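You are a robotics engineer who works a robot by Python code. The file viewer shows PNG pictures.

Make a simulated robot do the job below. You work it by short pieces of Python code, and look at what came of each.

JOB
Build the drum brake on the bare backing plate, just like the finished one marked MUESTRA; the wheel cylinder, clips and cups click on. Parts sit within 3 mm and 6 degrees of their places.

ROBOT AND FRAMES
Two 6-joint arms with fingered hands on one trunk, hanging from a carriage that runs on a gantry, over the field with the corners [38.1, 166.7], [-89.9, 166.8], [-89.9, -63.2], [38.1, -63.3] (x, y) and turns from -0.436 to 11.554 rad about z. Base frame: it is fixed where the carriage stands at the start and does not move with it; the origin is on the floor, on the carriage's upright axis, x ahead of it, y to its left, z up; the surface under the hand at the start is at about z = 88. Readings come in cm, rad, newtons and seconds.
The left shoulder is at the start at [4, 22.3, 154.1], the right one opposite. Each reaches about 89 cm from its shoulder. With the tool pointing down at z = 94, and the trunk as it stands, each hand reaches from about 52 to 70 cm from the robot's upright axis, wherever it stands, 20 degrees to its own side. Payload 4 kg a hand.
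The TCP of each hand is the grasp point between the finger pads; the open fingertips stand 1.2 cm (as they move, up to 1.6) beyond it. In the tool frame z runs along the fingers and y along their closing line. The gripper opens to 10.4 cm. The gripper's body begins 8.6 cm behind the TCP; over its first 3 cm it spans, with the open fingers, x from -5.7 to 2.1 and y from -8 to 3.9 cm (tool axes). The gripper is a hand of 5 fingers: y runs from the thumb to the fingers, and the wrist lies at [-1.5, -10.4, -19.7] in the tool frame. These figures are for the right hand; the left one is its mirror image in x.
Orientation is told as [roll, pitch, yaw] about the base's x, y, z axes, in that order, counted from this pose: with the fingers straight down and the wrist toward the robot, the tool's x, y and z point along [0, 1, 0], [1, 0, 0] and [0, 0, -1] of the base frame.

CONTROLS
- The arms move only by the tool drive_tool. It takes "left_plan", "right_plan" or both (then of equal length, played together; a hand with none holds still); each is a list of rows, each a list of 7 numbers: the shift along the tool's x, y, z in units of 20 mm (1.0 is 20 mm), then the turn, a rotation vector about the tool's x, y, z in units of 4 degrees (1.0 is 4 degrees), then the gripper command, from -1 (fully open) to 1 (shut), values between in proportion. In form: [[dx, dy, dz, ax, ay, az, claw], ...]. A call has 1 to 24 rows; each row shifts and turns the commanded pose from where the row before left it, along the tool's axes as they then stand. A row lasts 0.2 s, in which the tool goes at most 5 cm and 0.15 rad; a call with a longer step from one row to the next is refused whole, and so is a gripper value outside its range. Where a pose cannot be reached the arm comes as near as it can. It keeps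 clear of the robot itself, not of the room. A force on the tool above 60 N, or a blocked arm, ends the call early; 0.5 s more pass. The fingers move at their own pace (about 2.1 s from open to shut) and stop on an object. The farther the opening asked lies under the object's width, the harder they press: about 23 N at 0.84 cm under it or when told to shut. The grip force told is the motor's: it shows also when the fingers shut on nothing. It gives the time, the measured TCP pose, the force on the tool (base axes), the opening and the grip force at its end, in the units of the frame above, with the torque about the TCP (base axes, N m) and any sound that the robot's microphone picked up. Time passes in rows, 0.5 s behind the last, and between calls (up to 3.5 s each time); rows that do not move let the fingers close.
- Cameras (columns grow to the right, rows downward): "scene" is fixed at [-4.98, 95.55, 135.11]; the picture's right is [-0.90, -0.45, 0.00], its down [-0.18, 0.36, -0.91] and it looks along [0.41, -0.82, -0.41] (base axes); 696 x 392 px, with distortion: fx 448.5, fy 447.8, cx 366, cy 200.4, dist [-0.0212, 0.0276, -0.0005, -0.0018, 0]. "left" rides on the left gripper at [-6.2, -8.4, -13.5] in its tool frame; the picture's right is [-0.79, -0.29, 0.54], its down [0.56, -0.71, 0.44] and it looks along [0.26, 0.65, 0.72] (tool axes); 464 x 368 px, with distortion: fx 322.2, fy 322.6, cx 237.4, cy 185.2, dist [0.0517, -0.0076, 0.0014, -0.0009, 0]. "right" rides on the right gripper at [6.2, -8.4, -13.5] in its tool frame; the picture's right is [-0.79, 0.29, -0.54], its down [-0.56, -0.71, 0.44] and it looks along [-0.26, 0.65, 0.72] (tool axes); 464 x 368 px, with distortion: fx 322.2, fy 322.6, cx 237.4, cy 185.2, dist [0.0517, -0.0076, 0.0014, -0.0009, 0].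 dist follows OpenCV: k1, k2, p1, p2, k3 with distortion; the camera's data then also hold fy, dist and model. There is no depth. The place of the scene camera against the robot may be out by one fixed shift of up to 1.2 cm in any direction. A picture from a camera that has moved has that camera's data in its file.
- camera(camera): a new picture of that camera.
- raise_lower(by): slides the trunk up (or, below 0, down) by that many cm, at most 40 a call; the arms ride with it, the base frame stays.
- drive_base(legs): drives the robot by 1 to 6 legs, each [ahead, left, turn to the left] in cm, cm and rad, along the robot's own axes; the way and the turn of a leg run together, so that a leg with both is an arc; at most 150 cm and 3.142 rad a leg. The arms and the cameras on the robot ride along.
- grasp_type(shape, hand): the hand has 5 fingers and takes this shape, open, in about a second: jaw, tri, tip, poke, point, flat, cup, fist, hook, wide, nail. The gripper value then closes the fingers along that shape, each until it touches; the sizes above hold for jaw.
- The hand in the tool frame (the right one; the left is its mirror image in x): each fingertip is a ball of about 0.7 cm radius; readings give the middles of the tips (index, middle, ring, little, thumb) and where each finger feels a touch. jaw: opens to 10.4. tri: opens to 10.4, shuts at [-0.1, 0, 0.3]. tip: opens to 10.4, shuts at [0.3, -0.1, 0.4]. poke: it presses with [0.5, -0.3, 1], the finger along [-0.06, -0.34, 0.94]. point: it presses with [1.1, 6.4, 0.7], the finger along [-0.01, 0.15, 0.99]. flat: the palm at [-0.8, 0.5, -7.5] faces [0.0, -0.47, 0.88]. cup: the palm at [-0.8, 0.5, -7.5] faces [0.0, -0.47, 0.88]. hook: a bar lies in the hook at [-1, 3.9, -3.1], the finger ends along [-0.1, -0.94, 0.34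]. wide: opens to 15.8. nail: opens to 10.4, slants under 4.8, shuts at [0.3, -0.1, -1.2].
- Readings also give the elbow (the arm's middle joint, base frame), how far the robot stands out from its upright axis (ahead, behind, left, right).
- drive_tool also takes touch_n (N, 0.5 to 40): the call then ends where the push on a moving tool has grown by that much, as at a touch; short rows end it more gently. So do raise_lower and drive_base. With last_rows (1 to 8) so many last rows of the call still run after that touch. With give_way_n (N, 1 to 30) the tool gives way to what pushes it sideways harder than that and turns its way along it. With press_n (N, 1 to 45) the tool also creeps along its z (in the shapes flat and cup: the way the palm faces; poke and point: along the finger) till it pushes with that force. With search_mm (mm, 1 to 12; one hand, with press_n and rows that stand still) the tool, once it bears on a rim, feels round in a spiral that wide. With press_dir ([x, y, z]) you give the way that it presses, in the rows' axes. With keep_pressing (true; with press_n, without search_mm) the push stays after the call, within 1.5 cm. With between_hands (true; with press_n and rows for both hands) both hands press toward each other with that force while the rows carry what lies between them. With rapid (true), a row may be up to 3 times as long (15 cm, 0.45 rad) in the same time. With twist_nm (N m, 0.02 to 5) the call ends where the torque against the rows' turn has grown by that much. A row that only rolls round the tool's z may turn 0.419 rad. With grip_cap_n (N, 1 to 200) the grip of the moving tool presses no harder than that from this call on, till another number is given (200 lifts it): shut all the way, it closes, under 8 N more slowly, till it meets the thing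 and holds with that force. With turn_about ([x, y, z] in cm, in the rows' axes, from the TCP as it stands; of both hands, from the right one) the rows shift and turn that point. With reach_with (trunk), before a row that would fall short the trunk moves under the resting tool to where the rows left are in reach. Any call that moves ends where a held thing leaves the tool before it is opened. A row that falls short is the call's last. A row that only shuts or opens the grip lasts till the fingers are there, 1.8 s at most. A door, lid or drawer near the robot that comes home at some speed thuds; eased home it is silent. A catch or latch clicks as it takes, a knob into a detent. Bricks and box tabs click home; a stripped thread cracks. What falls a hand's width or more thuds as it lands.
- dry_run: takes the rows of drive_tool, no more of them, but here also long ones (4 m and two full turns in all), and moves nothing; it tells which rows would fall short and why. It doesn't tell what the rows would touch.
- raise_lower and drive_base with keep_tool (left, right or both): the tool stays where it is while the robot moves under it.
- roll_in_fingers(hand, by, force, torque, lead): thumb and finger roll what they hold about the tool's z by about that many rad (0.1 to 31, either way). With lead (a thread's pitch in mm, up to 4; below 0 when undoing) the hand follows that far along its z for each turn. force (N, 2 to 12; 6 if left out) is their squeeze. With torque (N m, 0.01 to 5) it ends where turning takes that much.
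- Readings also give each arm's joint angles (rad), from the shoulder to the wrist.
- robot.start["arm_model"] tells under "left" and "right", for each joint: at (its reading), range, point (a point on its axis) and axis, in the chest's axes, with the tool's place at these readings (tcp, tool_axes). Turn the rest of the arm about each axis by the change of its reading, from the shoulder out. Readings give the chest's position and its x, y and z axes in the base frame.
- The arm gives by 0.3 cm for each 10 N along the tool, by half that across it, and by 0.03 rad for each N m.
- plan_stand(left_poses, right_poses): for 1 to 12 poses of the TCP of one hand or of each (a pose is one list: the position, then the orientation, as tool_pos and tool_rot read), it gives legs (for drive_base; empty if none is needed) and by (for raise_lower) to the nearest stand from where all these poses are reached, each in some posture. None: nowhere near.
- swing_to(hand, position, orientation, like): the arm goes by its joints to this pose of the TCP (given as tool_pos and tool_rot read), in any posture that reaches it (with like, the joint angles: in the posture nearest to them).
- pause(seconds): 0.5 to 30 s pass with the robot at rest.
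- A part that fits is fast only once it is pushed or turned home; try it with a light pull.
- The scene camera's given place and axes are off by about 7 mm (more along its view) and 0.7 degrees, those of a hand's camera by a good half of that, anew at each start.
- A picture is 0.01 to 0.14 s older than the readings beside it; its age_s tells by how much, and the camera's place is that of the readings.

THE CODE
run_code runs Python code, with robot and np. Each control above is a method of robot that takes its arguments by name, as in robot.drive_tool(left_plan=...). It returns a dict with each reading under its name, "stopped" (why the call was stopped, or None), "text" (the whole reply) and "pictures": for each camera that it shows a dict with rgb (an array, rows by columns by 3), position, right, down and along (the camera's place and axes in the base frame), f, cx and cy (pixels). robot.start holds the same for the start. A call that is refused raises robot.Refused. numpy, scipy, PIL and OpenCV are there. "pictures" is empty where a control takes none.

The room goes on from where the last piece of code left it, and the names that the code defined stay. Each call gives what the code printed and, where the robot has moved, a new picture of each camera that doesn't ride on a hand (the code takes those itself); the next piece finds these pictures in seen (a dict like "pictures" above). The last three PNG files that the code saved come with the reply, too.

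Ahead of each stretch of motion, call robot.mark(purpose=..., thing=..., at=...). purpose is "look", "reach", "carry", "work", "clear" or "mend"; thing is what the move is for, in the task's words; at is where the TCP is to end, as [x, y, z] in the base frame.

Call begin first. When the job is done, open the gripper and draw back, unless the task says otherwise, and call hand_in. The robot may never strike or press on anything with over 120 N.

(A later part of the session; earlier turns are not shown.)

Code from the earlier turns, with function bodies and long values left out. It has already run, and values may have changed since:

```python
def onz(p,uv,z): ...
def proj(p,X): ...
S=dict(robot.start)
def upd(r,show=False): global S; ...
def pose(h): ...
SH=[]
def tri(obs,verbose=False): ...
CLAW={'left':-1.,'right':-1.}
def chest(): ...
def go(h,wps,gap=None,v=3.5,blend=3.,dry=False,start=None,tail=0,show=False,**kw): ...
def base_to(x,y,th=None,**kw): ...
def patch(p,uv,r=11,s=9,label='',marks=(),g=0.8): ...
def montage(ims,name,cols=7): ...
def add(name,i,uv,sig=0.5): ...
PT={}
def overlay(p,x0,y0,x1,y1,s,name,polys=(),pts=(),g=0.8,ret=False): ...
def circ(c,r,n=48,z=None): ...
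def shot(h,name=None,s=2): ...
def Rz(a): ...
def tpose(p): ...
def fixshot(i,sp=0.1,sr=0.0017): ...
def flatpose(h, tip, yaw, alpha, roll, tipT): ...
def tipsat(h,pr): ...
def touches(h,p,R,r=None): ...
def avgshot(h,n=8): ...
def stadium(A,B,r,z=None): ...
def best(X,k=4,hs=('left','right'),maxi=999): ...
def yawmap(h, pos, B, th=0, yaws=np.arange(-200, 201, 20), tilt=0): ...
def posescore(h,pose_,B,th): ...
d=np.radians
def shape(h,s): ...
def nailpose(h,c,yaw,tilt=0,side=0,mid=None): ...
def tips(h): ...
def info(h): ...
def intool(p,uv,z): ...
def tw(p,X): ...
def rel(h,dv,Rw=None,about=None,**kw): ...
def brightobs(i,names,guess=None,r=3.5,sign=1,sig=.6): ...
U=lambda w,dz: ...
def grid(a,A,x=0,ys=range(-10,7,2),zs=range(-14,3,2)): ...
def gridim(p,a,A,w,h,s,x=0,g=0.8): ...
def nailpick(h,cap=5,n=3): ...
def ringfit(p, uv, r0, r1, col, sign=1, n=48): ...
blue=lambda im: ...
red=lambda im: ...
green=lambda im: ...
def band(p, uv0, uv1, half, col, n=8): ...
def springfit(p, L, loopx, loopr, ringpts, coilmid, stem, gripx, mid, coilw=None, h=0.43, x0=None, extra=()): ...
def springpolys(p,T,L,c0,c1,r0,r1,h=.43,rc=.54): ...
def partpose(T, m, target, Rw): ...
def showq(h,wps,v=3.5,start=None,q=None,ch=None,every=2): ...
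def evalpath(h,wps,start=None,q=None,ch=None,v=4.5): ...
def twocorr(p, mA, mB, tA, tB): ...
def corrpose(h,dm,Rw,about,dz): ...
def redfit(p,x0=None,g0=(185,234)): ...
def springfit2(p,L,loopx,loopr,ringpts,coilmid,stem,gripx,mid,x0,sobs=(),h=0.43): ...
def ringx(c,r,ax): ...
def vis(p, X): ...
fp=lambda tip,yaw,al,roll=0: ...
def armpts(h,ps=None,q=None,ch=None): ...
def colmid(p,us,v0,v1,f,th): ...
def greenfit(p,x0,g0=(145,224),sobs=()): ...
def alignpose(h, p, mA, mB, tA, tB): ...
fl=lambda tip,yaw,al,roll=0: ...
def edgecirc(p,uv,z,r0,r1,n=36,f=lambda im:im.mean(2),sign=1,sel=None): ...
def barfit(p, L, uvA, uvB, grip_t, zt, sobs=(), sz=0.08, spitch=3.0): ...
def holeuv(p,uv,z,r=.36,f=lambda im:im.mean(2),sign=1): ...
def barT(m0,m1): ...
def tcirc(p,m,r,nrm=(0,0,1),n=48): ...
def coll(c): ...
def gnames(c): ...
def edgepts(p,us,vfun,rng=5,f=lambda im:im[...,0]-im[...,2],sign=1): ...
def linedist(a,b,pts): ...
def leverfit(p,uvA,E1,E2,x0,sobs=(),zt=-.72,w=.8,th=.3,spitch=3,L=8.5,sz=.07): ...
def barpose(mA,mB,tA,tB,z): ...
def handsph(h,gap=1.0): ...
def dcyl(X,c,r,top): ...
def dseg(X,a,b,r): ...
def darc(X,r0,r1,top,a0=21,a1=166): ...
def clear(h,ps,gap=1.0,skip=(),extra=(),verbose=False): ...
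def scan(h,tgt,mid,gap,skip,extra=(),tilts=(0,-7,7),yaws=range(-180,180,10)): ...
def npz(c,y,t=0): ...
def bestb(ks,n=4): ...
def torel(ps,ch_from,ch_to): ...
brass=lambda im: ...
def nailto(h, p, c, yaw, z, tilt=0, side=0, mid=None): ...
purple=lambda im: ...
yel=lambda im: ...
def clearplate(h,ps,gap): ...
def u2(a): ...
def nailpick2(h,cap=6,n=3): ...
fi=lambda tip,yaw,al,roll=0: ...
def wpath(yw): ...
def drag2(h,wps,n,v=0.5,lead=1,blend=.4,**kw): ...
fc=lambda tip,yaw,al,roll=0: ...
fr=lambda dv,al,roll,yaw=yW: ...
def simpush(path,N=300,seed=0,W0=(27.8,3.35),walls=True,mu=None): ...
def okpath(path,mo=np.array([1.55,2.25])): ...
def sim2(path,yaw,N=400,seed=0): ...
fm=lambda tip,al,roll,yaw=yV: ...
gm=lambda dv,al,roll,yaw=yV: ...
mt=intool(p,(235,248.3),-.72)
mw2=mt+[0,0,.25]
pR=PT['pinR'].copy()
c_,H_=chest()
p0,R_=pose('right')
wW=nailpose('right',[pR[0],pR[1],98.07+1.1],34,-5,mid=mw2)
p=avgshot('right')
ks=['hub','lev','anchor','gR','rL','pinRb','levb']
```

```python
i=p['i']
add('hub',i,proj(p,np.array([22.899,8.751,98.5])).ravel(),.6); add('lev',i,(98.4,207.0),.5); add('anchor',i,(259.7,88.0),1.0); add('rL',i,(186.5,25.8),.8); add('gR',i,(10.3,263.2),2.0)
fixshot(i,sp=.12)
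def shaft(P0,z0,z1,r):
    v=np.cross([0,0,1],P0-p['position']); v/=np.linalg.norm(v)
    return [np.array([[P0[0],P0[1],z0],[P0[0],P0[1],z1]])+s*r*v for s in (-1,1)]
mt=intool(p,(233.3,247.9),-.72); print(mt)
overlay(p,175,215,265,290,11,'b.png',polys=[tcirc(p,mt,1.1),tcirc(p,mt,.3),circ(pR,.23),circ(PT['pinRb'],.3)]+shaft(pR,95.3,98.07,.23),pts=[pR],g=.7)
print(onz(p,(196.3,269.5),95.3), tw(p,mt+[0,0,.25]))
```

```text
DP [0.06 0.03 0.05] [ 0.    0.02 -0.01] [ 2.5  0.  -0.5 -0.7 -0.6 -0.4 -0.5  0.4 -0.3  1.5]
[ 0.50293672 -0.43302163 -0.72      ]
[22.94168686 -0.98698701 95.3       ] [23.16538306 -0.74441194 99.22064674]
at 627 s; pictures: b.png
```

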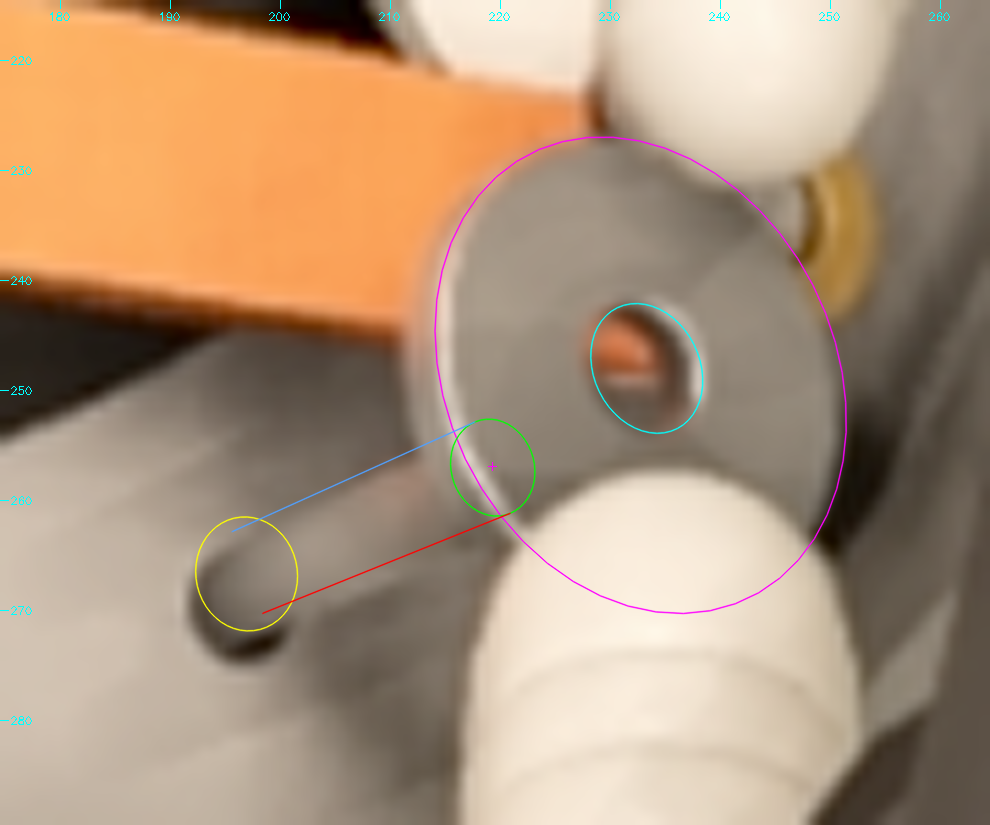

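```python
v_=np.cross([0,0,1],pR-p['position']); v_/=np.linalg.norm(v_); pR2=pR-.06*v_; print(pR2)
mw2=mt+[0,0,.25]
dv=np.r_[pR2[:2],98.07+.25]-tw(p,mw2).ravel(); print(dv)
rel('right',dv,v=.6,tail=1); info('right')
p=avgshot('right')
ks=['hub','lev','anchor','gR','rL','levb']
montage([patch(p,proj(p,PT[k]).ravel(),r=24 if k=='hub' else 12,s=5 if k=='hub' else 10,label=k,marks=[proj(p,PT[k]).ravel()])[:245,:245] for k in ks]+[patch(p,(233,248),r=12,s=10,label='hole')[:245,:245]],'a.png',cols=4)
for k in ks: print(k,proj(p,PT[k]).round(1))
overlay(p,175,215,265,290,11,'b.png',polys=[tcirc(p,mt,1.1),tcirc(p,mt,.3),circ(pR2,.23),circ(PT['pinRb'],.3)]+shaft(pR2,95.3,98.07,.23),pts=[pR2],g=.7)
print(tw(p,mw2))
```

```text
[23.056472   -0.91500541 98.07392741]
[-0.10891106 -0.17059347 -0.90064674]
right pos [23.54, -1.12, 97.67] rot [-0.003, 0.087, 0.591] F [-0.1, -0.4, 0.1] T [-0.01, -0.04, -0.03] gap 1.44 grip 5.3 t 628.0
{'right_touch': [[0.35, 0.74, -0.57], None, None, None, [0.36, -1.42, -0.68]], "right joints allow a turn about the tool's z of": [0.349, -2.094]}
idx [24.23  0.21 98.82] thumb [21.94 -2.   99.13] tool [0.72, 1.21, -1.26] [0.16, -1.94, -1.3]
touch [[24.0, -0.39, 98.17], None, None, None, [22.21, -1.57, 98.47]]
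shot 228 right
hub [148.   81.3]
lev [104.3 193.5]
anchor [266.7  76.6]
gR [ 13.5 252.5]
rL [192.2  13.4]
levb [ 99.8 201.1]
[22.94312812 -1.017899   98.25251598]
at 628 s; pictures: scene, a.png, b.png
```

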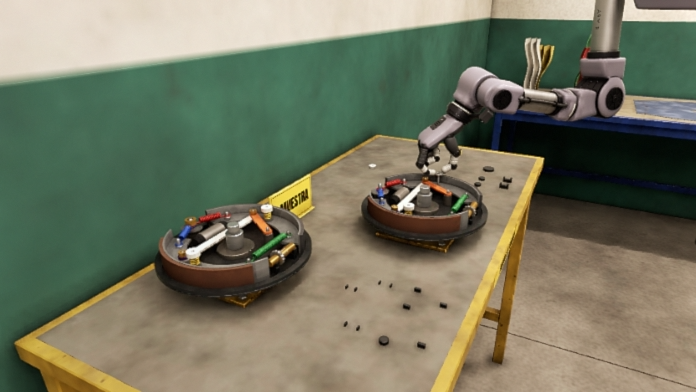

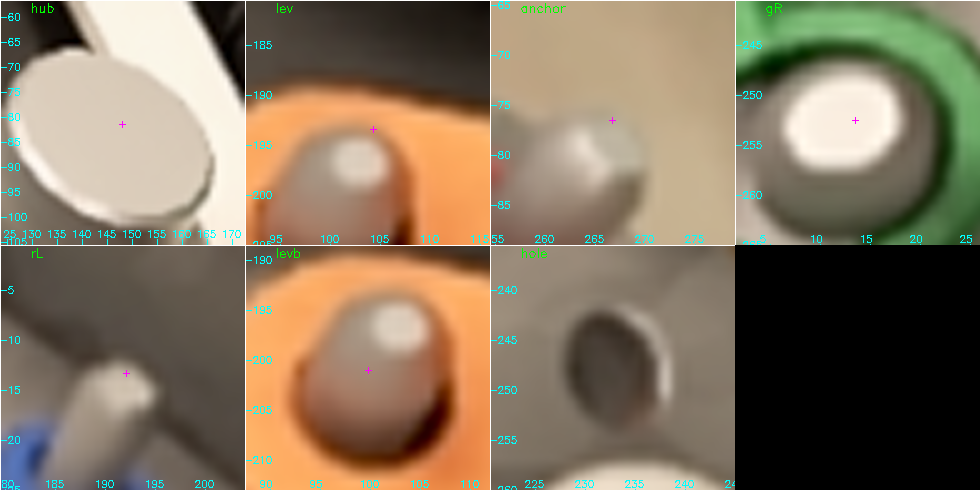

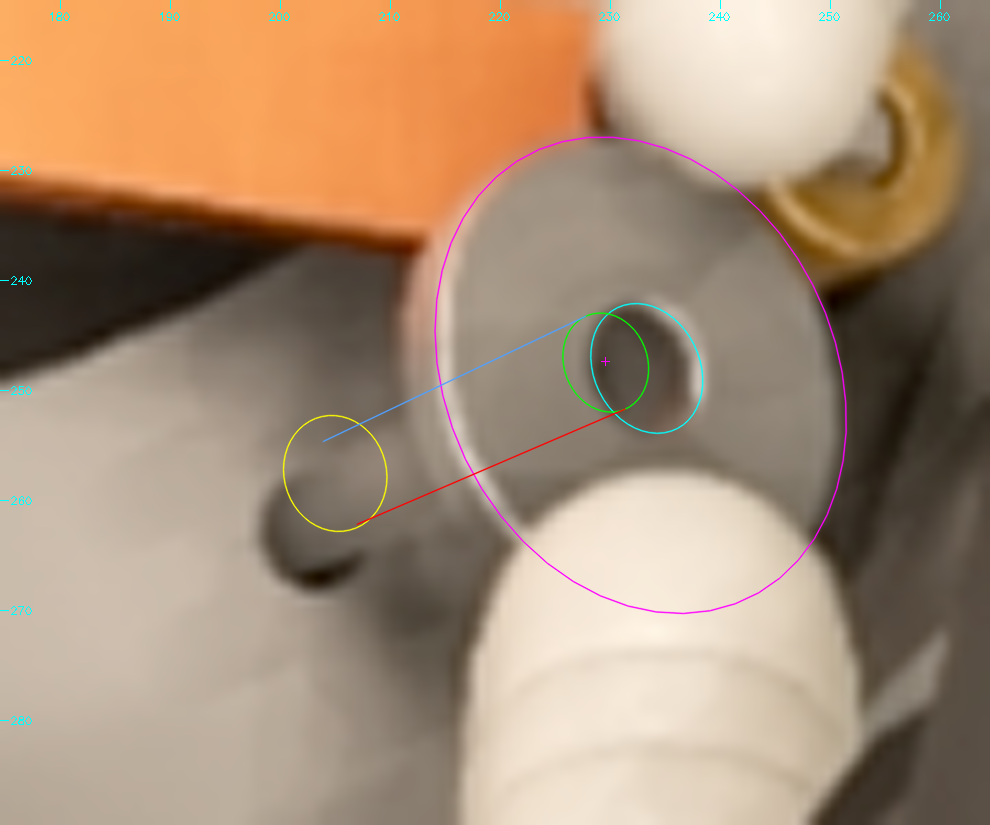

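```python
i=p['i']
ch_=edgecirc(p,(146,84),98.5,.7,1.4,sign=-1); print(ch_)
add('hub',i,proj(p,ch_[0]).ravel(),.6); add('lev',i,(103.1,196.7),.5); add('anchor',i,(266.3,78.8),1.0); add('rL',i,(191.7,14.7),.8); add('gR',i,(12.4,252.7),2.0)
fixshot(i,sp=.15)
print(tw(p,mw2),pR2,onz(p,(203,263),95.3))
overlay(p,175,215,265,290,11,'b.png',polys=[tcirc(p,mt,1.1),tcirc(p,mt,.3),circ(pR2,.23),circ(PT['pinRb'],.3)]+shaft(pR2,95.3,98.07,.23),pts=[pR2],g=.7)
```

```text
(array([22.82396798,  8.63335108, 98.5       ]), np.float64(1.0239082829488981), np.float64(0.06456797812871426))
DP [0.09 0.09 0.11] [-0.    0.03 -0.01] [ 2.4 -0.4 -0.6 -0.4 -0.5 -0.4 -0.7  0.9 -0.3  1.7]
[23.03026371 -0.93158552 98.36240388] [23.056472   -0.91500541 98.07392741] [22.93365126 -0.99395308 95.3       ]
at 628 s; pictures: b.png
```

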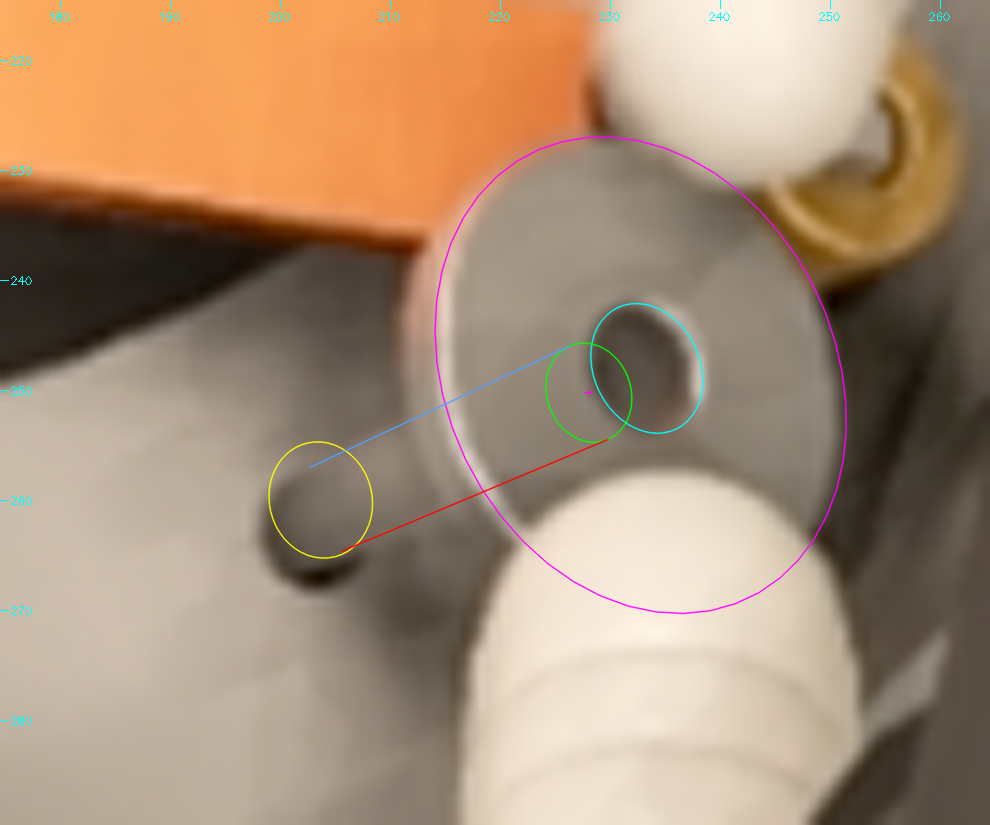

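```python
rel('right',[0.02,0.01,-1.0],v=.3,touch_n=2.5); info('right')
p=avgshot('right')
print(tw(p,mw2))
overlay(p,175,205,275,290,10,'b.png',polys=[tcirc(p,mt,1.1),tcirc(p,mt,.3)],g=.7)
```

```text
right pos [23.64, -1.04, 96.64] rot [-0.003, 0.087, 0.591] F [-0.5, 0.7, -0.5] T [-0.01, 0.01, -0.01] gap 1.4 grip 4.5 t 629.6
{'right_touch': [[0.36, 0.69, -0.68], None, None, None, [0.43, -1.38, -0.62]], "right joints allow a turn about the tool's z of": [0.349, -2.094]}
idx [24.33  0.29 97.79] thumb [22.04 -1.92 98.1 ] tool [0.72, 1.21, -1.26] [0.16, -1.94, -1.3]
touch [[24.06, -0.32, 97.26], None, None, None, [22.3, -1.42, 97.38]]
shot 229 right
[22.99071964 -0.827982   97.22096627]
at 630 s; pictures: scene, b.png
```

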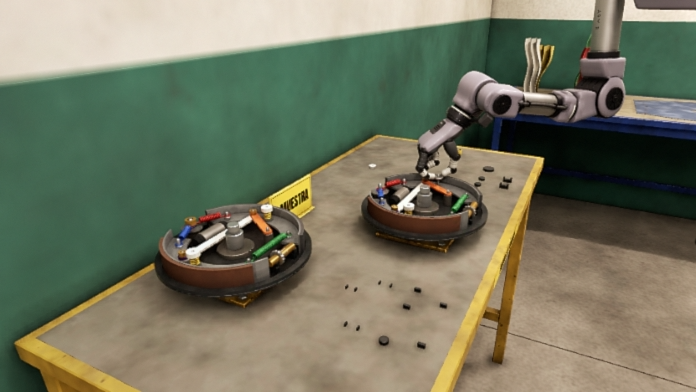

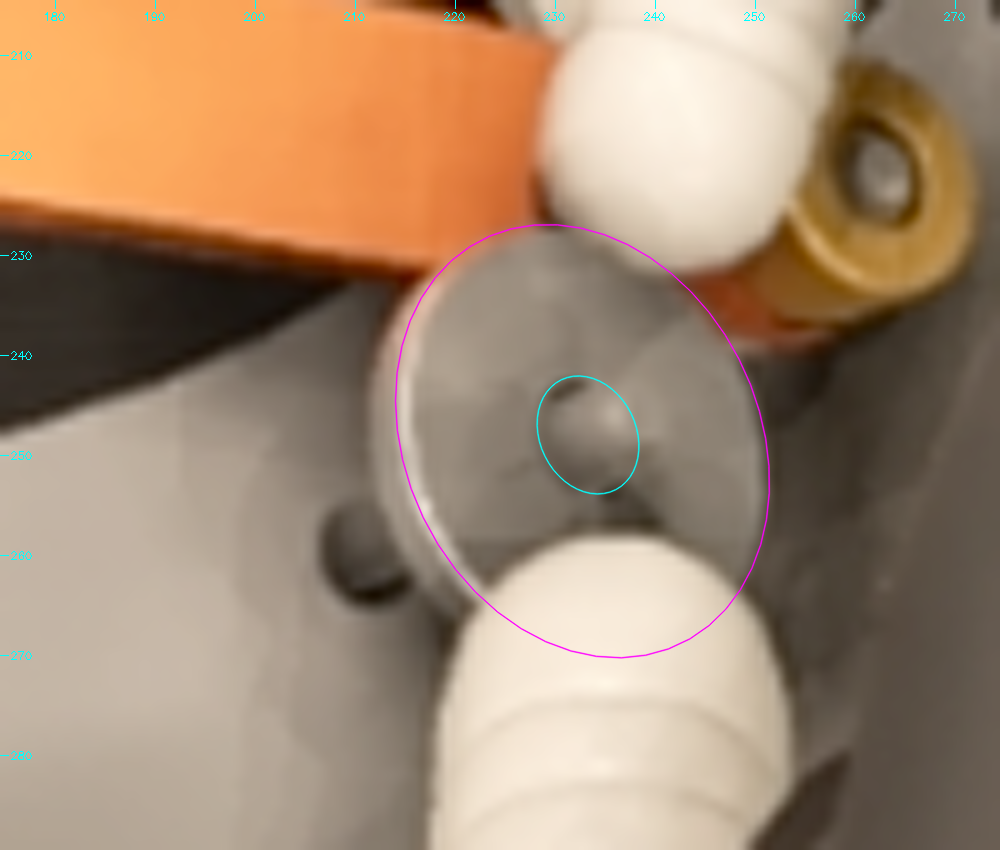

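```python
rel('right',[0,0,-.85],v=.3,touch_n=2.0); info('right')
print(pose('right')[0]+pose('right')[1]@mw2)
```

```text
STOPPED: stopped in row 5 (right hand): the force on the tool changed by as much as was asked; the commanded pose now lies on the row's line, as far along as the tool got
right pos [23.64, -1.12, 95.78] rot [-0.003, 0.087, 0.591] F [-0.5, -0.3, 1.4] T [-0.06, 0.01, 0.03] gap 1.4 grip 4.8 t 631.4
{'right_touch': [[0.47, 0.64, -0.57], None, None, None, [0.3, -1.67, -0.59]], "right joints allow a turn about the tool's z of": [0.349, -2.269], 'stopped in row 5 (right hand)': "the force on the tool changed by as much as was asked; the commanded pose now lies on the row's line, as far along as the tool got"}
idx [24.25  0.16 96.94] thumb [22.04 -2.   97.24] tool [0.72, 1.11, -1.26] [0.16, -1.94, -1.3]
touch [[23.95, -0.35, 96.29], None, None, None, [22.13, -1.77, 96.51]]
[23.03457179 -0.91888231 96.28434257]
at 631 s; pictures: scene
```

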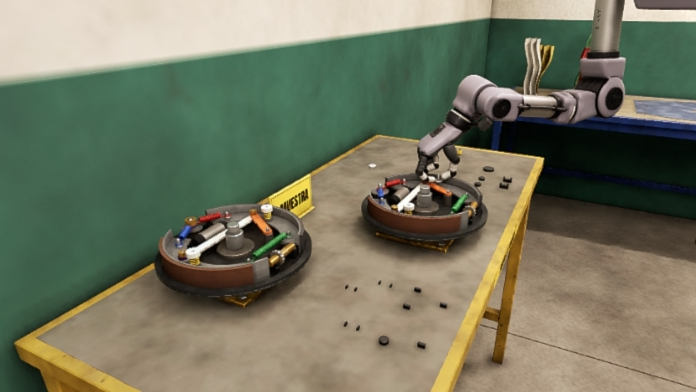

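```python
robot.mark(purpose='clear',thing='hold-down washer',at=[23.6,-1.1,100.0])
rel('right',[0,0,.25],v=.2,gap=2.5,tail=2); info('right')
rel('right',[0,0,3.6],v=1.3); info('right')
p=avgshot('right')
u=proj(p,np.r_[pR2[:2],95.55]).ravel(); print(u)
overlay(p,int(u[0])-55,int(u[1])-55,int(u[0])+65,int(u[1])+45,8,'b.png',polys=[circ(np.r_[pR2[:2],95.55],1.1),circ(pR2,.23)],g=.7)
```

```text
right pos [23.72, -1.06, 96.19] rot [-0.003, 0.087, 0.591] F [-0.9, 0.8, 0.4] T [0.03, 0.0, 0.01] gap 2.55 grip 0.0 t 632.7
{'left_mean force': [-0.5, 0.0, 0.37], 'right_mean force': [-0.11, -0.06, 0.0], "right joints allow a turn about the tool's z of": [0.349, -2.269]}
idx [24.99  0.71 97.22] thumb [22.11 -2.04 97.69] tool [0.76, 1.95, -1.21] [0.08, -2.0, -1.33]
right pos [23.6, -1.04, 99.72] rot [-0.001, 0.085, 0.591] F [0.2, 0.2, 0.0] T [0.02, 0.01, 0.02] gap 2.56 grip 0.0 t 633.9
{"right joints allow a turn about the tool's z of": [0.175, -2.094]}
idx [ 24.87   0.73 100.76] thumb [ 22.02  -1.96 101.18] tool [0.76, 1.95, -1.21] [0.11, -1.94, -1.3]
shot 230 right
[192.24146392 267.27384552]
at 634 s; pictures: scene, b.png
```

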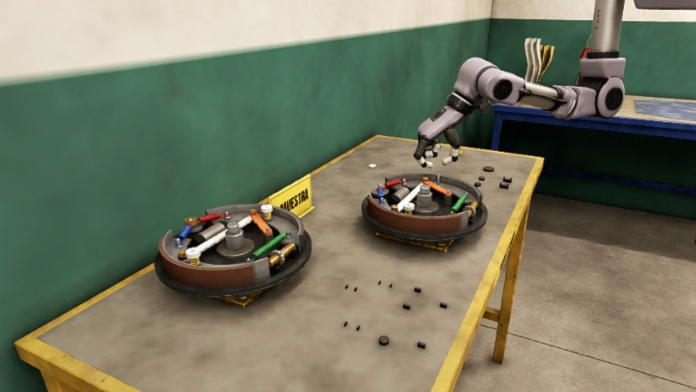

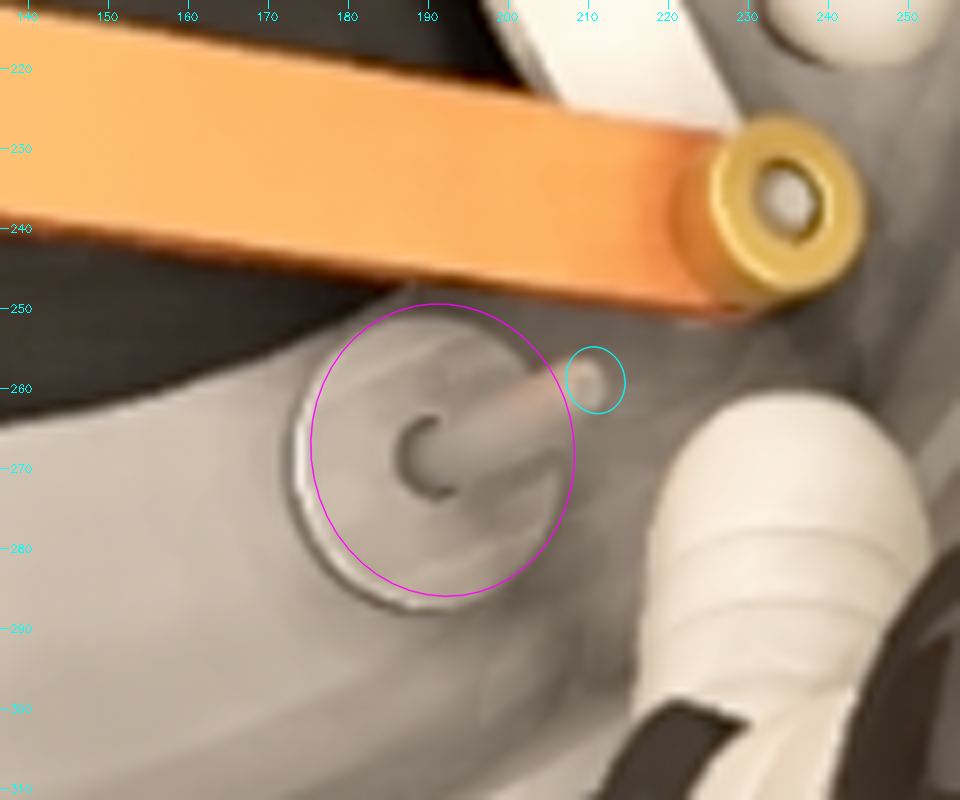

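```python
ps_=shot('scene'); ps_=SH[-1]
y2=np.array([30.5,-48.7,89.62])
print(proj(ps_,y2))
for yaw in (-30,-15,0,15,30):
    w=nailpose('right',[y2[0],y2[1],89.22],yaw,0,mid=np.array([.385,-.2,-1.22]))
    wps=[(np.array([26,-20,99.5]),nailpose('right',[0,0,0],(yaw+34)/2)[1]),U(w,6),w]
    print(yaw,evalpath('right',wps)[0])
u=proj(ps_,y2).ravel()
overlay(ps_,int(u[0])-40,int(u[1])-25,int(u[0])+70,int(u[1])+50,8,'a.png',polys=[circ(y2,.72),circ(y2,.72,z=88.07)])
```

```text
shot 231 scene
[458.91372309 149.32722063]
-30 -1
-15 -1
0 -1
15 -1
30 -1
at 634 s; pictures: a.png
```

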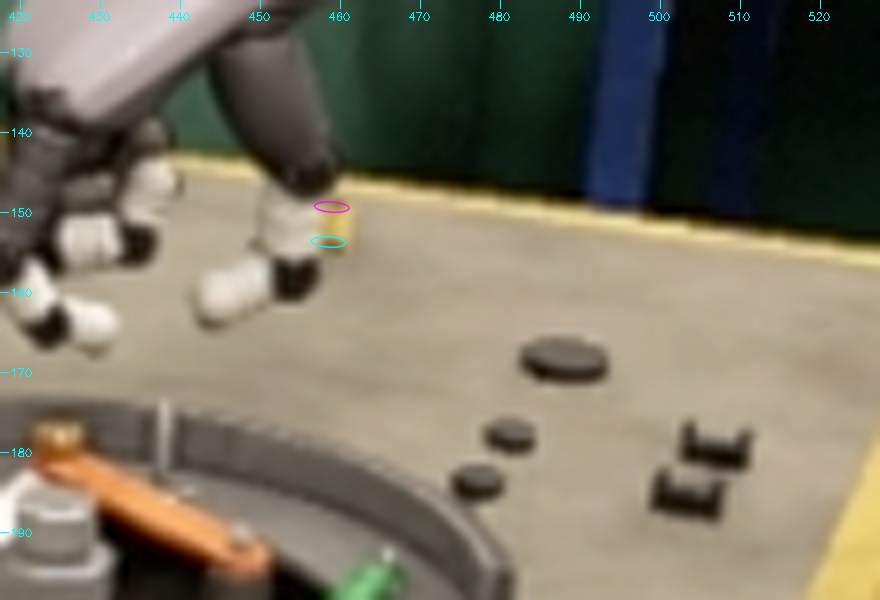

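```python
print(chest()); print(S['right_joint angles'])
for yaw in (-60,-45,-30,-15,0,15):
    w=nailpose('right',[y2[0],y2[1],89.22],yaw,0,mid=np.array([.385,-.2,-1.22]))
    w1=(np.array([26,-20,99.5]),nailpose('right',[0,0,0],(yaw+34)/2)[1])
    e1=evalpath('right',[w1]); e2=evalpath('right',[w1,U(w,6)]); e3=evalpath('right',[w1,U(w,6),w])
    c_,H_=chest()
    print(yaw,round(e1[0],2),round(e2[0],2),round(e3[0],2),e3[1].round(2),posescore('right',w,c_[None],d(50)))
```

```text
(array([-23.84, -16.11, 149.15]), array([[ 0.64206106, -0.7666535 ,  0.        ],
       [ 0.7666535 ,  0.64206106,  0.        ],
       [ 0.        ,  0.        ,  1.        ]]))
[-0.115, -0.108, 0.0, 1.937, -0.246, -1.276, 0.244]
-60 0.3 0.14 0.17 [-0.75  0.71  0.    1.54  0.05 -1.14  2.29] [0.40482905]
-45 0.31 0.04 0.07 [-0.83  0.72  0.    1.53 -0.08 -0.95  2.2 ] [0.3278418]
-30 0.31 -1 -1 [-1.15  1.02  0.    1.76 -0.19 -0.85  2.43] [0.2608782]
-15 0.31 -1 -1 [-1.15  1.11  0.    1.79 -0.41 -0.75  2.44] [0.20994215]
0 0.31 -1 -1 [-1.15  1.36  0.    1.84 -0.68 -0.74  2.72] [-1.]
15 0.32 -1 -1 [-1.15  1.56  0.    1.83 -0.82 -0.76  2.82] [-1.]
at 634 s; pictures: none, as the robot has not moved
```

```python
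MS=np.array([.385,-.2,-1.22])
for yaw in (-90,-75,-60,-50):
    w=nailpose('right',[y2[0],y2[1],89.22],yaw,0,mid=MS)
    for w1p,fr in (([26,-20,99.5],.5),([28,-22,98],.75),([30,-22,98],.9)):
        w1=(np.array(w1p,float),nailpose('right',[0,0,0],34+(yaw-34)*fr)[1])
        e3=evalpath('right',[w1,U(w,5),w]); print(yaw,w1p,round(e3[0],2),e3[1].round(2),round(e3[2],2))
w=nailpose('right',[y2[0],y2[1],89.22],-60,0,mid=MS)
showq('right',[(np.array([28,-22,98.]),nailpose('right',[0,0,0],-36)[1]),U(w,5),w],every=2)
print([(j['range']) for j in robot.start['arm_model']['right']['joints']] if 'joints' in robot.start['arm_model']['right'] else robot.start['arm_model']['right'].keys())
```

```text
-90 [26, -20, 99.5] 0.3 [-0.59  0.72  0.    1.49  0.33 -1.43  2.55] 0.2
-90 [28, -22, 98] 0.16 [-0.59  0.72  0.    1.49  0.33 -1.43  2.55] 0.17
-90 [30, -22, 98] 0.0 [-0.59  0.72  0.    1.49  0.33 -1.43  2.55] 0.15
-75 [26, -20, 99.5] 0.3 [-0.67  0.71  0.    1.53  0.19 -1.3   2.41] 0.21
-75 [28, -22, 98] 0.28 [-0.67  0.71  0.    1.53  0.19 -1.3   2.41] 0.16
-75 [30, -22, 98] 0.14 [-0.67  0.71  0.    1.53  0.19 -1.3   2.41] 0.15
-60 [26, -20, 99.5] 0.22 [-0.75  0.71  0.    1.54  0.05 -1.14  2.29] 0.21
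-60 [28, -22, 98] 0.24 [-0.75  0.71  0.    1.54  0.05 -1.14  2.29] 0.17
-60 [30, -22, 98] 0.25 [-0.75  0.71  0.    1.54  0.05 -1.14  2.29] 0.16
-50 [26, -20, 99.5] 0.15 [-0.8   0.72  0.    1.54 -0.04 -1.01  2.23] 0.2
-50 [28, -22, 98] 0.17 [-0.8   0.72  0.    1.54 -0.04 -1.01  2.23] 0.17
-50 [30, -22, 98] 0.19 [-0.8   0.72  0.    1.54 -0.04 -1.01  2.23] 0.16
0 [23.7 -1.5 99.7] [-0.  5. 32.] [-0.13 -0.1   0.    1.94 -0.26 -1.27  0.28] 0.0 0.3
2 [24.3 -4.4 99.4] [-0.  4. 23.] [-0.18 -0.07  0.    1.96 -0.33 -1.27  0.46] 0.0 0.33
4 [25.1 -8.3 99.1] [-1.  3. 10.] [-0.23 -0.03  0.    1.97 -0.41 -1.29  0.71] 0.0 0.37
6 [ 25.9 -12.1  98.8] [-1.  2. -3.] [-0.28  0.03  0.    1.97 -0.47 -1.34  0.96] 0.0 0.43
8 [ 26.7 -16.   98.5] [ -1.   1. -16.] [-0.31  0.1   0.    1.96 -0.49 -1.43  1.21] 0.0 0.5
10 [ 27.6 -19.9  98.2] [ -0.   0. -29.] [-0.34  0.18  0.    1.95 -0.46 -1.53  1.45] 0.0 0.48
12 [ 28.3 -25.   97.4] [  0.   0. -39.] [-0.42  0.31  0.    1.95 -0.36 -1.58  1.68] 0.0 0.42
14 [ 28.8 -31.6  96.2] [  0.   0. -45.] [-0.57  0.51  0.    1.95 -0.18 -1.54  1.92] 0.0 0.47
16 [ 29.4 -38.3  95. ] [  0.   0. -50.] [-0.73  0.7   0.    1.91 -0.02 -1.44  2.17] 0.0 0.42
18 [ 29.9 -44.9  93.8] [  0.   0. -56.] [-0.88  0.86  0.    1.83  0.11 -1.29  2.39] 0.0 0.27
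20 [ 30.3 -49.1  90.8] [  0.   0. -60.] [-0.85  0.82  0.    1.66  0.12 -1.18  2.38] 0.0 0.3
22 [ 30.3 -49.1  88. ] [  0.   0. -60.] [-0.75  0.71  0.    1.54  0.05 -1.14  2.29] 0.0 0.4
dict_keys(['at', 'range', 'point', 'axis', 'slides', 'tcp', 'tool_axes'])
at 634 s; pictures: none, as the robot has not moved
```

```python
ys=-65
w=nailpose('right',[y2[0],y2[1],89.22],ys,0,mid=MS)
robot.mark(purpose='reach',thing='hold-down spring',at=[float(x) for x in w[0]])
go('right',[(np.array([27.5,-21.5,98.5]),nailpose('right',[0,0,0],34+(ys-34)*.7)[1]),U(w,5.5),U(w,3.0)],gap=2.7,v=3.5,tail=1); info('right')
p=avgshot('right')
overlay(p,140,160,340,340,5,'a.png',polys=[circ(y2,.72),circ(y2,.72,z=88.07)])
```

```text
right pos [30.32, -48.95, 91.05] rot [-0.003, -0.002, -1.13] F [-0.1, 0.8, 0.5] T [-0.01, 0.01, 0.0] gap 2.64 grip 0.1 t 638.7
{"right joints allow a turn about the tool's z of": [1.047, -1.047]}
idx [ 31.92 -50.47  92.22] thumb [ 29.36 -47.07  92.37] tool [0.8, 2.06, -1.17] [-0.07, -2.11, -1.32]
shot 232 right
at 639 s; pictures: scene, a.png
```

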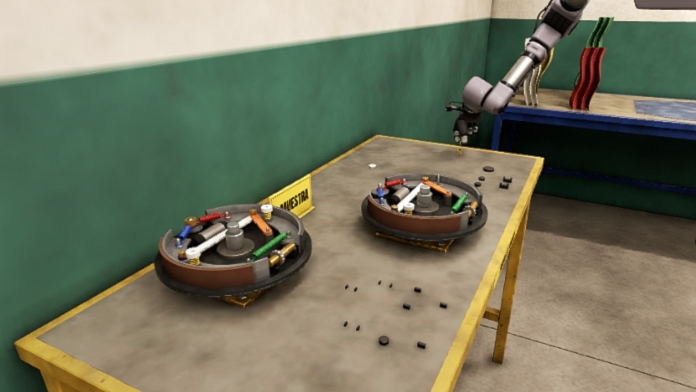

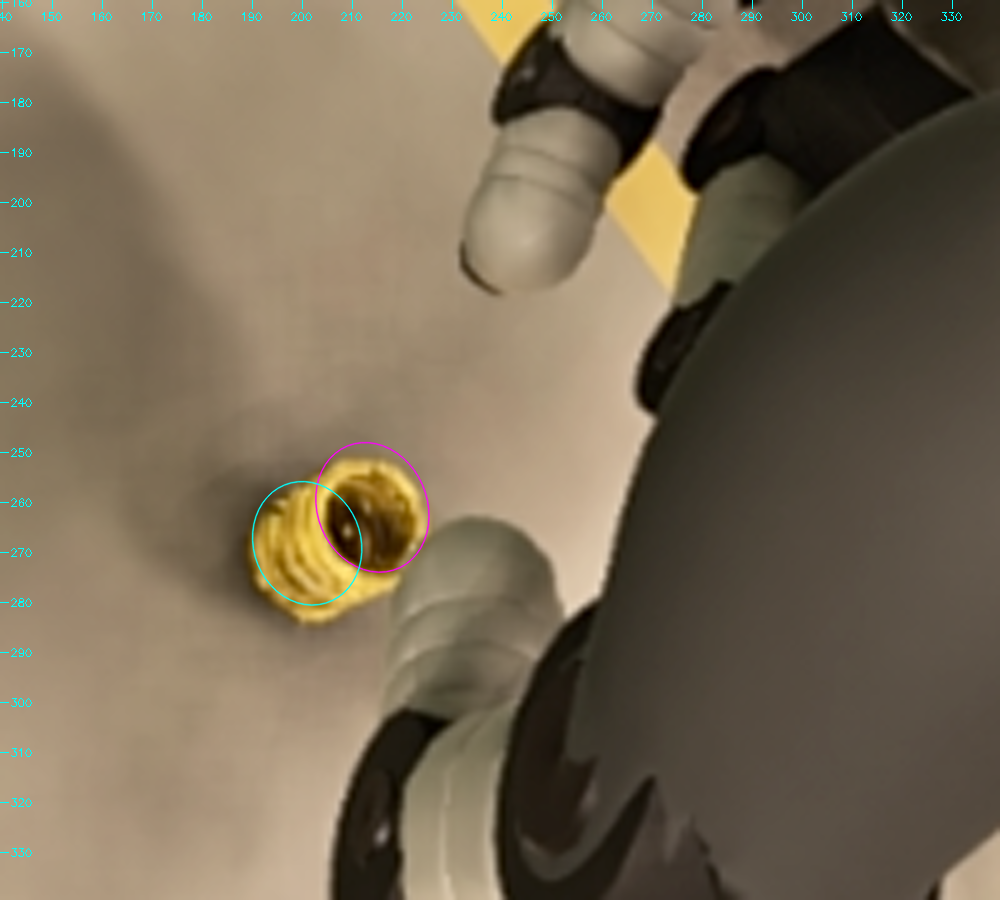

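```python
c,r,s_=edgecirc(p,(213.7,263.7),89.62,.35,.66); print(c,r,s_)
c=(c+onz(p,(213.7,263.7),89.62))/2; print(c)
overlay(p,175,235,245,295,12,'a.png',polys=[circ(c,.72),circ(c,.52),circ(c,.72,z=88.07)])
pk=nailto('right',p,c,ys,89.45,mid=MS); print(pk[0],pose('right')[0],tpose(p)[0])
for yaw in (27,30,34,38,42):
  print(yaw,[(t,)+tuple((round(x[0],2),x[1]) for x in [clear('right',nailpose('right',[pR2[0],pR2[1],95.6],yaw,t,mid=np.array([.4,-.2,0.05])),g,skip=('pinR',)) for g in (1.4,2.1)]) for t in (0,-3,-5)])
```

```text
[ 30.37882893 -48.54934301  89.62      ] 0.560934994466021 0.023667158148937932
[ 30.3839627  -48.55640991  89.62      ]
[ 30.07521141 -48.76672128  88.23      ] [ 30.32 -48.95  91.05] [ 30.36434645 -49.08365822  91.28518195]
27 [(0, (np.float64(-0.45), 'rim'), (np.float64(-0.53), 'rim')), (-3, (np.float64(-0.31), 'rim'), (np.float64(-0.37), 'rim')), (-5, (np.float64(-0.21), 'rim'), (np.float64(-0.26), 'rim'))]
30 [(0, (np.float64(-0.5), 'rim'), (np.float64(-0.54), 'rim')), (-3, (np.float64(-0.35), 'rim'), (np.float64(-0.39), 'rim')), (-5, (np.float64(-0.26), 'rim'), (np.float64(-0.29), 'rim'))]
34 [(0, (np.float64(-0.54), 'rim'), (np.float64(-0.54), 'rim')), (-3, (np.float64(-0.39), 'rim'), (np.float64(-0.42), 'rim')), (-5, (np.float64(-0.29), 'rim'), (np.float64(-0.33), 'rim'))]
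38 [(0, (np.float64(-0.54), 'rim'), (np.float64(-0.61), 'rim')), (-3, (np.float64(-0.4), 'rim'), (np.float64(-0.47), 'rim')), (-5, (np.float64(-0.31), 'rim'), (np.float64(-0.38), 'rim'))]
42 [(0, (np.float64(-0.54), 'rim'), (np.float64(-0.63), 'rim')), (-3, (np.float64(-0.4), 'rim'), (np.float64(-0.5), 'rim')), (-5, (np.float64(-0.32), 'rim'), (np.float64(-0.41), 'rim'))]
at 639 s; pictures: a.png
```

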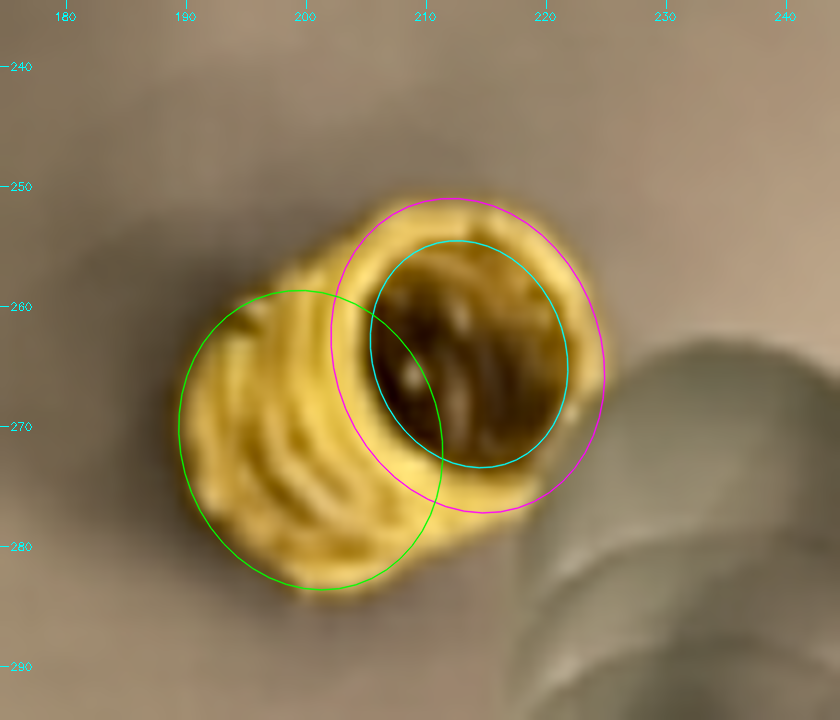

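```python
def lowest(yaw,t,sd,mid,g=(1.4,2.0)):
    for z in np.arange(95.55,97,.05):
        w_=nailpose('right',[pR2[0],pR2[1],z],yaw,t,sd,mid=mid)
        cs=[clear('right',w_,gg,skip=('pinR',)) for gg in g]
        if min(c_[0] for c_ in cs)>-.08: return round(float(z),2)
    return 99
for yaw in range(-180,180,10):
    print(yaw,[lowest(yaw,t,sd,np.array([.4,-.2,.05])) for t,sd in ((0,0),(-4,0),(4,0),(0,4),(0,-4),(-4,4),(-4,-4))])
```

```text
-180 [96.2, 96.0, 96.35, 96.2, 96.15, 96.05, 96.0]
-170 [96.15, 96.2, 96.35, 96.2, 96.15, 96.05, 96.3]
-160 [96.15, 96.4, 96.25, 96.1, 96.2, 96.35, 96.4]
-150 [96.2, 96.4, 96.0, 96.15, 96.25, 96.4, 96.45]
-140 [96.25, 96.4, 96.05, 96.2, 96.25, 96.4, 96.45]
-130 [96.25, 96.45, 96.1, 96.25, 96.3, 96.4, 96.45]
-120 [96.3, 96.45, 96.15, 96.25, 96.3, 96.4, 96.45]
-110 [96.3, 96.45, 96.15, 96.25, 96.3, 96.4, 96.45]
-100 [96.3, 96.45, 96.15, 96.25, 96.3, 96.4, 96.45]
-90 [96.3, 96.45, 96.15, 96.25, 96.3, 96.4, 96.45]
-80 [96.3, 96.45, 96.15, 96.25, 96.3, 96.4, 96.45]
-70 [96.25, 96.45, 96.1, 96.25, 96.3, 96.4, 96.45]
-60 [96.25, 96.4, 96.05, 96.2, 96.25, 96.4, 96.45]
-50 [96.2, 96.4, 96.05, 96.2, 96.25, 96.4, 96.45]
-40 [96.2, 96.4, 95.95, 96.15, 96.2, 96.4, 96.45]
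-30 [96.1, 96.4, 95.85, 96.1, 96.15, 96.35, 96.4]
-20 [96.05, 96.25, 95.85, 95.9, 96.15, 96.1, 96.35]
-10 [96.25, 96.4, 96.05, 96.2, 96.25, 96.4, 96.45]
0 [96.25, 96.4, 96.05, 96.2, 96.25, 96.4, 96.45]
10 [96.25, 96.4, 96.15, 96.2, 96.25, 96.4, 96.45]
20 [96.15, 96.35, 96.25, 96.15, 96.15, 96.35, 96.35]
30 [96.1, 95.9, 96.3, 96.15, 96.05, 95.95, 95.85]
40 [96.15, 96.0, 96.35, 96.2, 96.15, 96.05, 95.95]
50 [96.2, 96.0, 96.35, 96.25, 96.15, 96.1, 96.0]
60 [96.25, 96.1, 96.4, 96.3, 96.2, 96.15, 96.05]
70 [96.25, 96.1, 96.4, 96.3, 96.25, 96.15, 96.05]
80 [96.25, 96.1, 96.4, 96.3, 96.25, 96.15, 96.1]
90 [96.25, 96.1, 96.4, 96.3, 96.25, 96.15, 96.05]
100 [96.25, 96.05, 96.4, 96.25, 96.2, 96.1, 96.05]
110 [96.2, 96.0, 96.35, 96.2, 96.15, 96.05, 96.0]
120 [96.2, 96.0, 96.35, 96.2, 96.15, 96.0, 96.0]
130 [96.1, 95.9, 96.3, 96.1, 96.1, 95.9, 95.9]
140 [96.05, 95.85, 96.3, 96.05, 96.05, 95.85, 95.85]
150 [95.95, 95.7, 96.2, 95.95, 95.95, 95.7, 95.7]
160 [96.0, 95.8, 96.2, 96.1, 95.9, 95.95, 95.7]
170 [96.15, 96.0, 96.35, 96.2, 96.1, 96.05, 95.95]
at 639 s; pictures: none, as the robot has not moved
```

```python
pk=nailto('right',p,c,ys,89.3,tilt=-4,mid=MS); print(pk[0])
go('right',[pk],v=1.0,touch_n=2.5); info('right')
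p=avgshot('right')
overlay(p,190,190,300,300,8,'a.png',polys=[circ(c,.72),circ(c,.72,z=88.07)])
```

```text
[ 30.03903947 -48.68915032  88.06902056]
right pos [30.21, -48.88, 88.14] rot [0.0, 0.069, -1.135] F [0.1, 0.3, -0.3] T [0.02, -0.03, 0.01] gap 2.64 grip 0.0 t 640.4
{"right joints allow a turn about the tool's z of": [1.222, -0.873]}
idx [ 31.84 -50.48  89.17] thumb [ 29.3  -47.08  89.6 ] tool [0.8, 2.06, -1.17] [-0.07, -2.11, -1.32]
shot 233 right
at 640 s; pictures: scene, a.png
```

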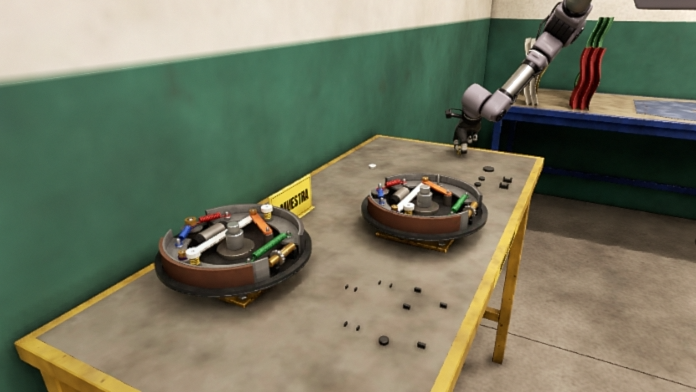

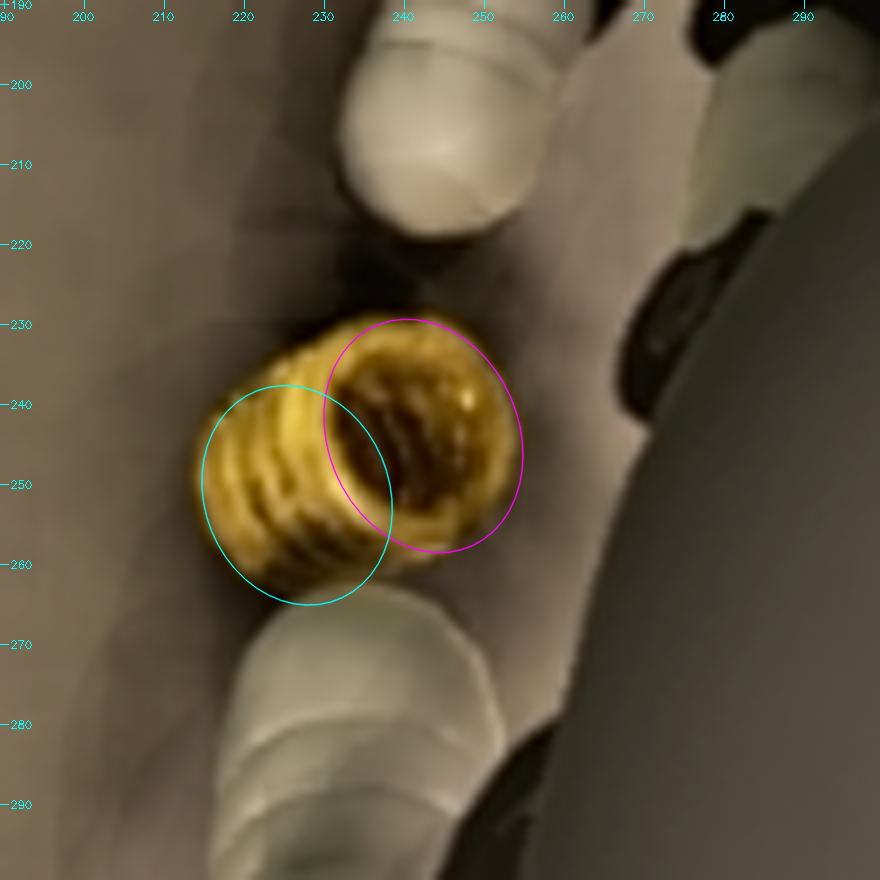

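```python
a_,A_=tpose(p); c2=onz(p,(241.8,243.7),89.62); print(c2,a_,p['tp'],p['rp'])
print(A_.T@(c2-a_),A_.T@(np.r_[c2[:2],88.07]-a_), A_.T@(np.r_[c2[:2],89.3]-a_))
X=tri([SH[232],SH[233]],[(213.7,263.7),(241.8,243.7)]) if False else None
```

```text
[ 30.40987674 -48.51464432  89.62      ] [ 30.14631123 -48.91332216  88.2977172 ] [ 30.14631123 -48.91332216  88.2977172 ] [ 30.21 -48.88  88.14]
[ 0.4065654  -0.33987492 -1.30231802] [ 0.4083622  -0.23236931  0.24394823] [ 0.40693635 -0.31768021 -0.98308886]
at 640 s; pictures: none, as the robot has not moved
```

```python
rel('right',[0,0,-.27],v=.4,touch_n=2.5)
CLAW['right']=1.
upd(robot.drive_tool(right_plan=[[0,0,0,0,0,0,1.]]*3,grip_cap_n=5)); info('right')
p=avgshot('right')
overlay(p,190,190,300,300,8,'a.png',polys=[circ(c2,.72),circ(c2,.72,z=88.07)])
```

```text
right pos [30.11, -48.91, 87.82] rot [0.0, 0.069, -1.133] F [-0.2, -0.5, -0.1] T [-0.02, -0.01, 0.06] gap 0.99 grip 2.8 t 642.9
{'left_mean force': [0.07, -0.21, -0.29], 'right_mean force': [-0.09, 0.14, -0.02], 'right_touch': [[0.5, 0.47, -1.1], None, None, None, [0.16, -0.85, -1.37]], "right joints allow a turn about the tool's z of": [1.396, -0.873]}
idx [ 31.22 -49.59  88.99] thumb [ 29.48 -47.6   89.3 ] tool [0.72, 1.0, -1.24] [-0.02, -1.55, -1.38]
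touch [[30.79, -49.19, 88.88], None, None, None, [29.94, -48.16, 89.25]]
shot 234 right
at 643 s; pictures: scene, a.png
```

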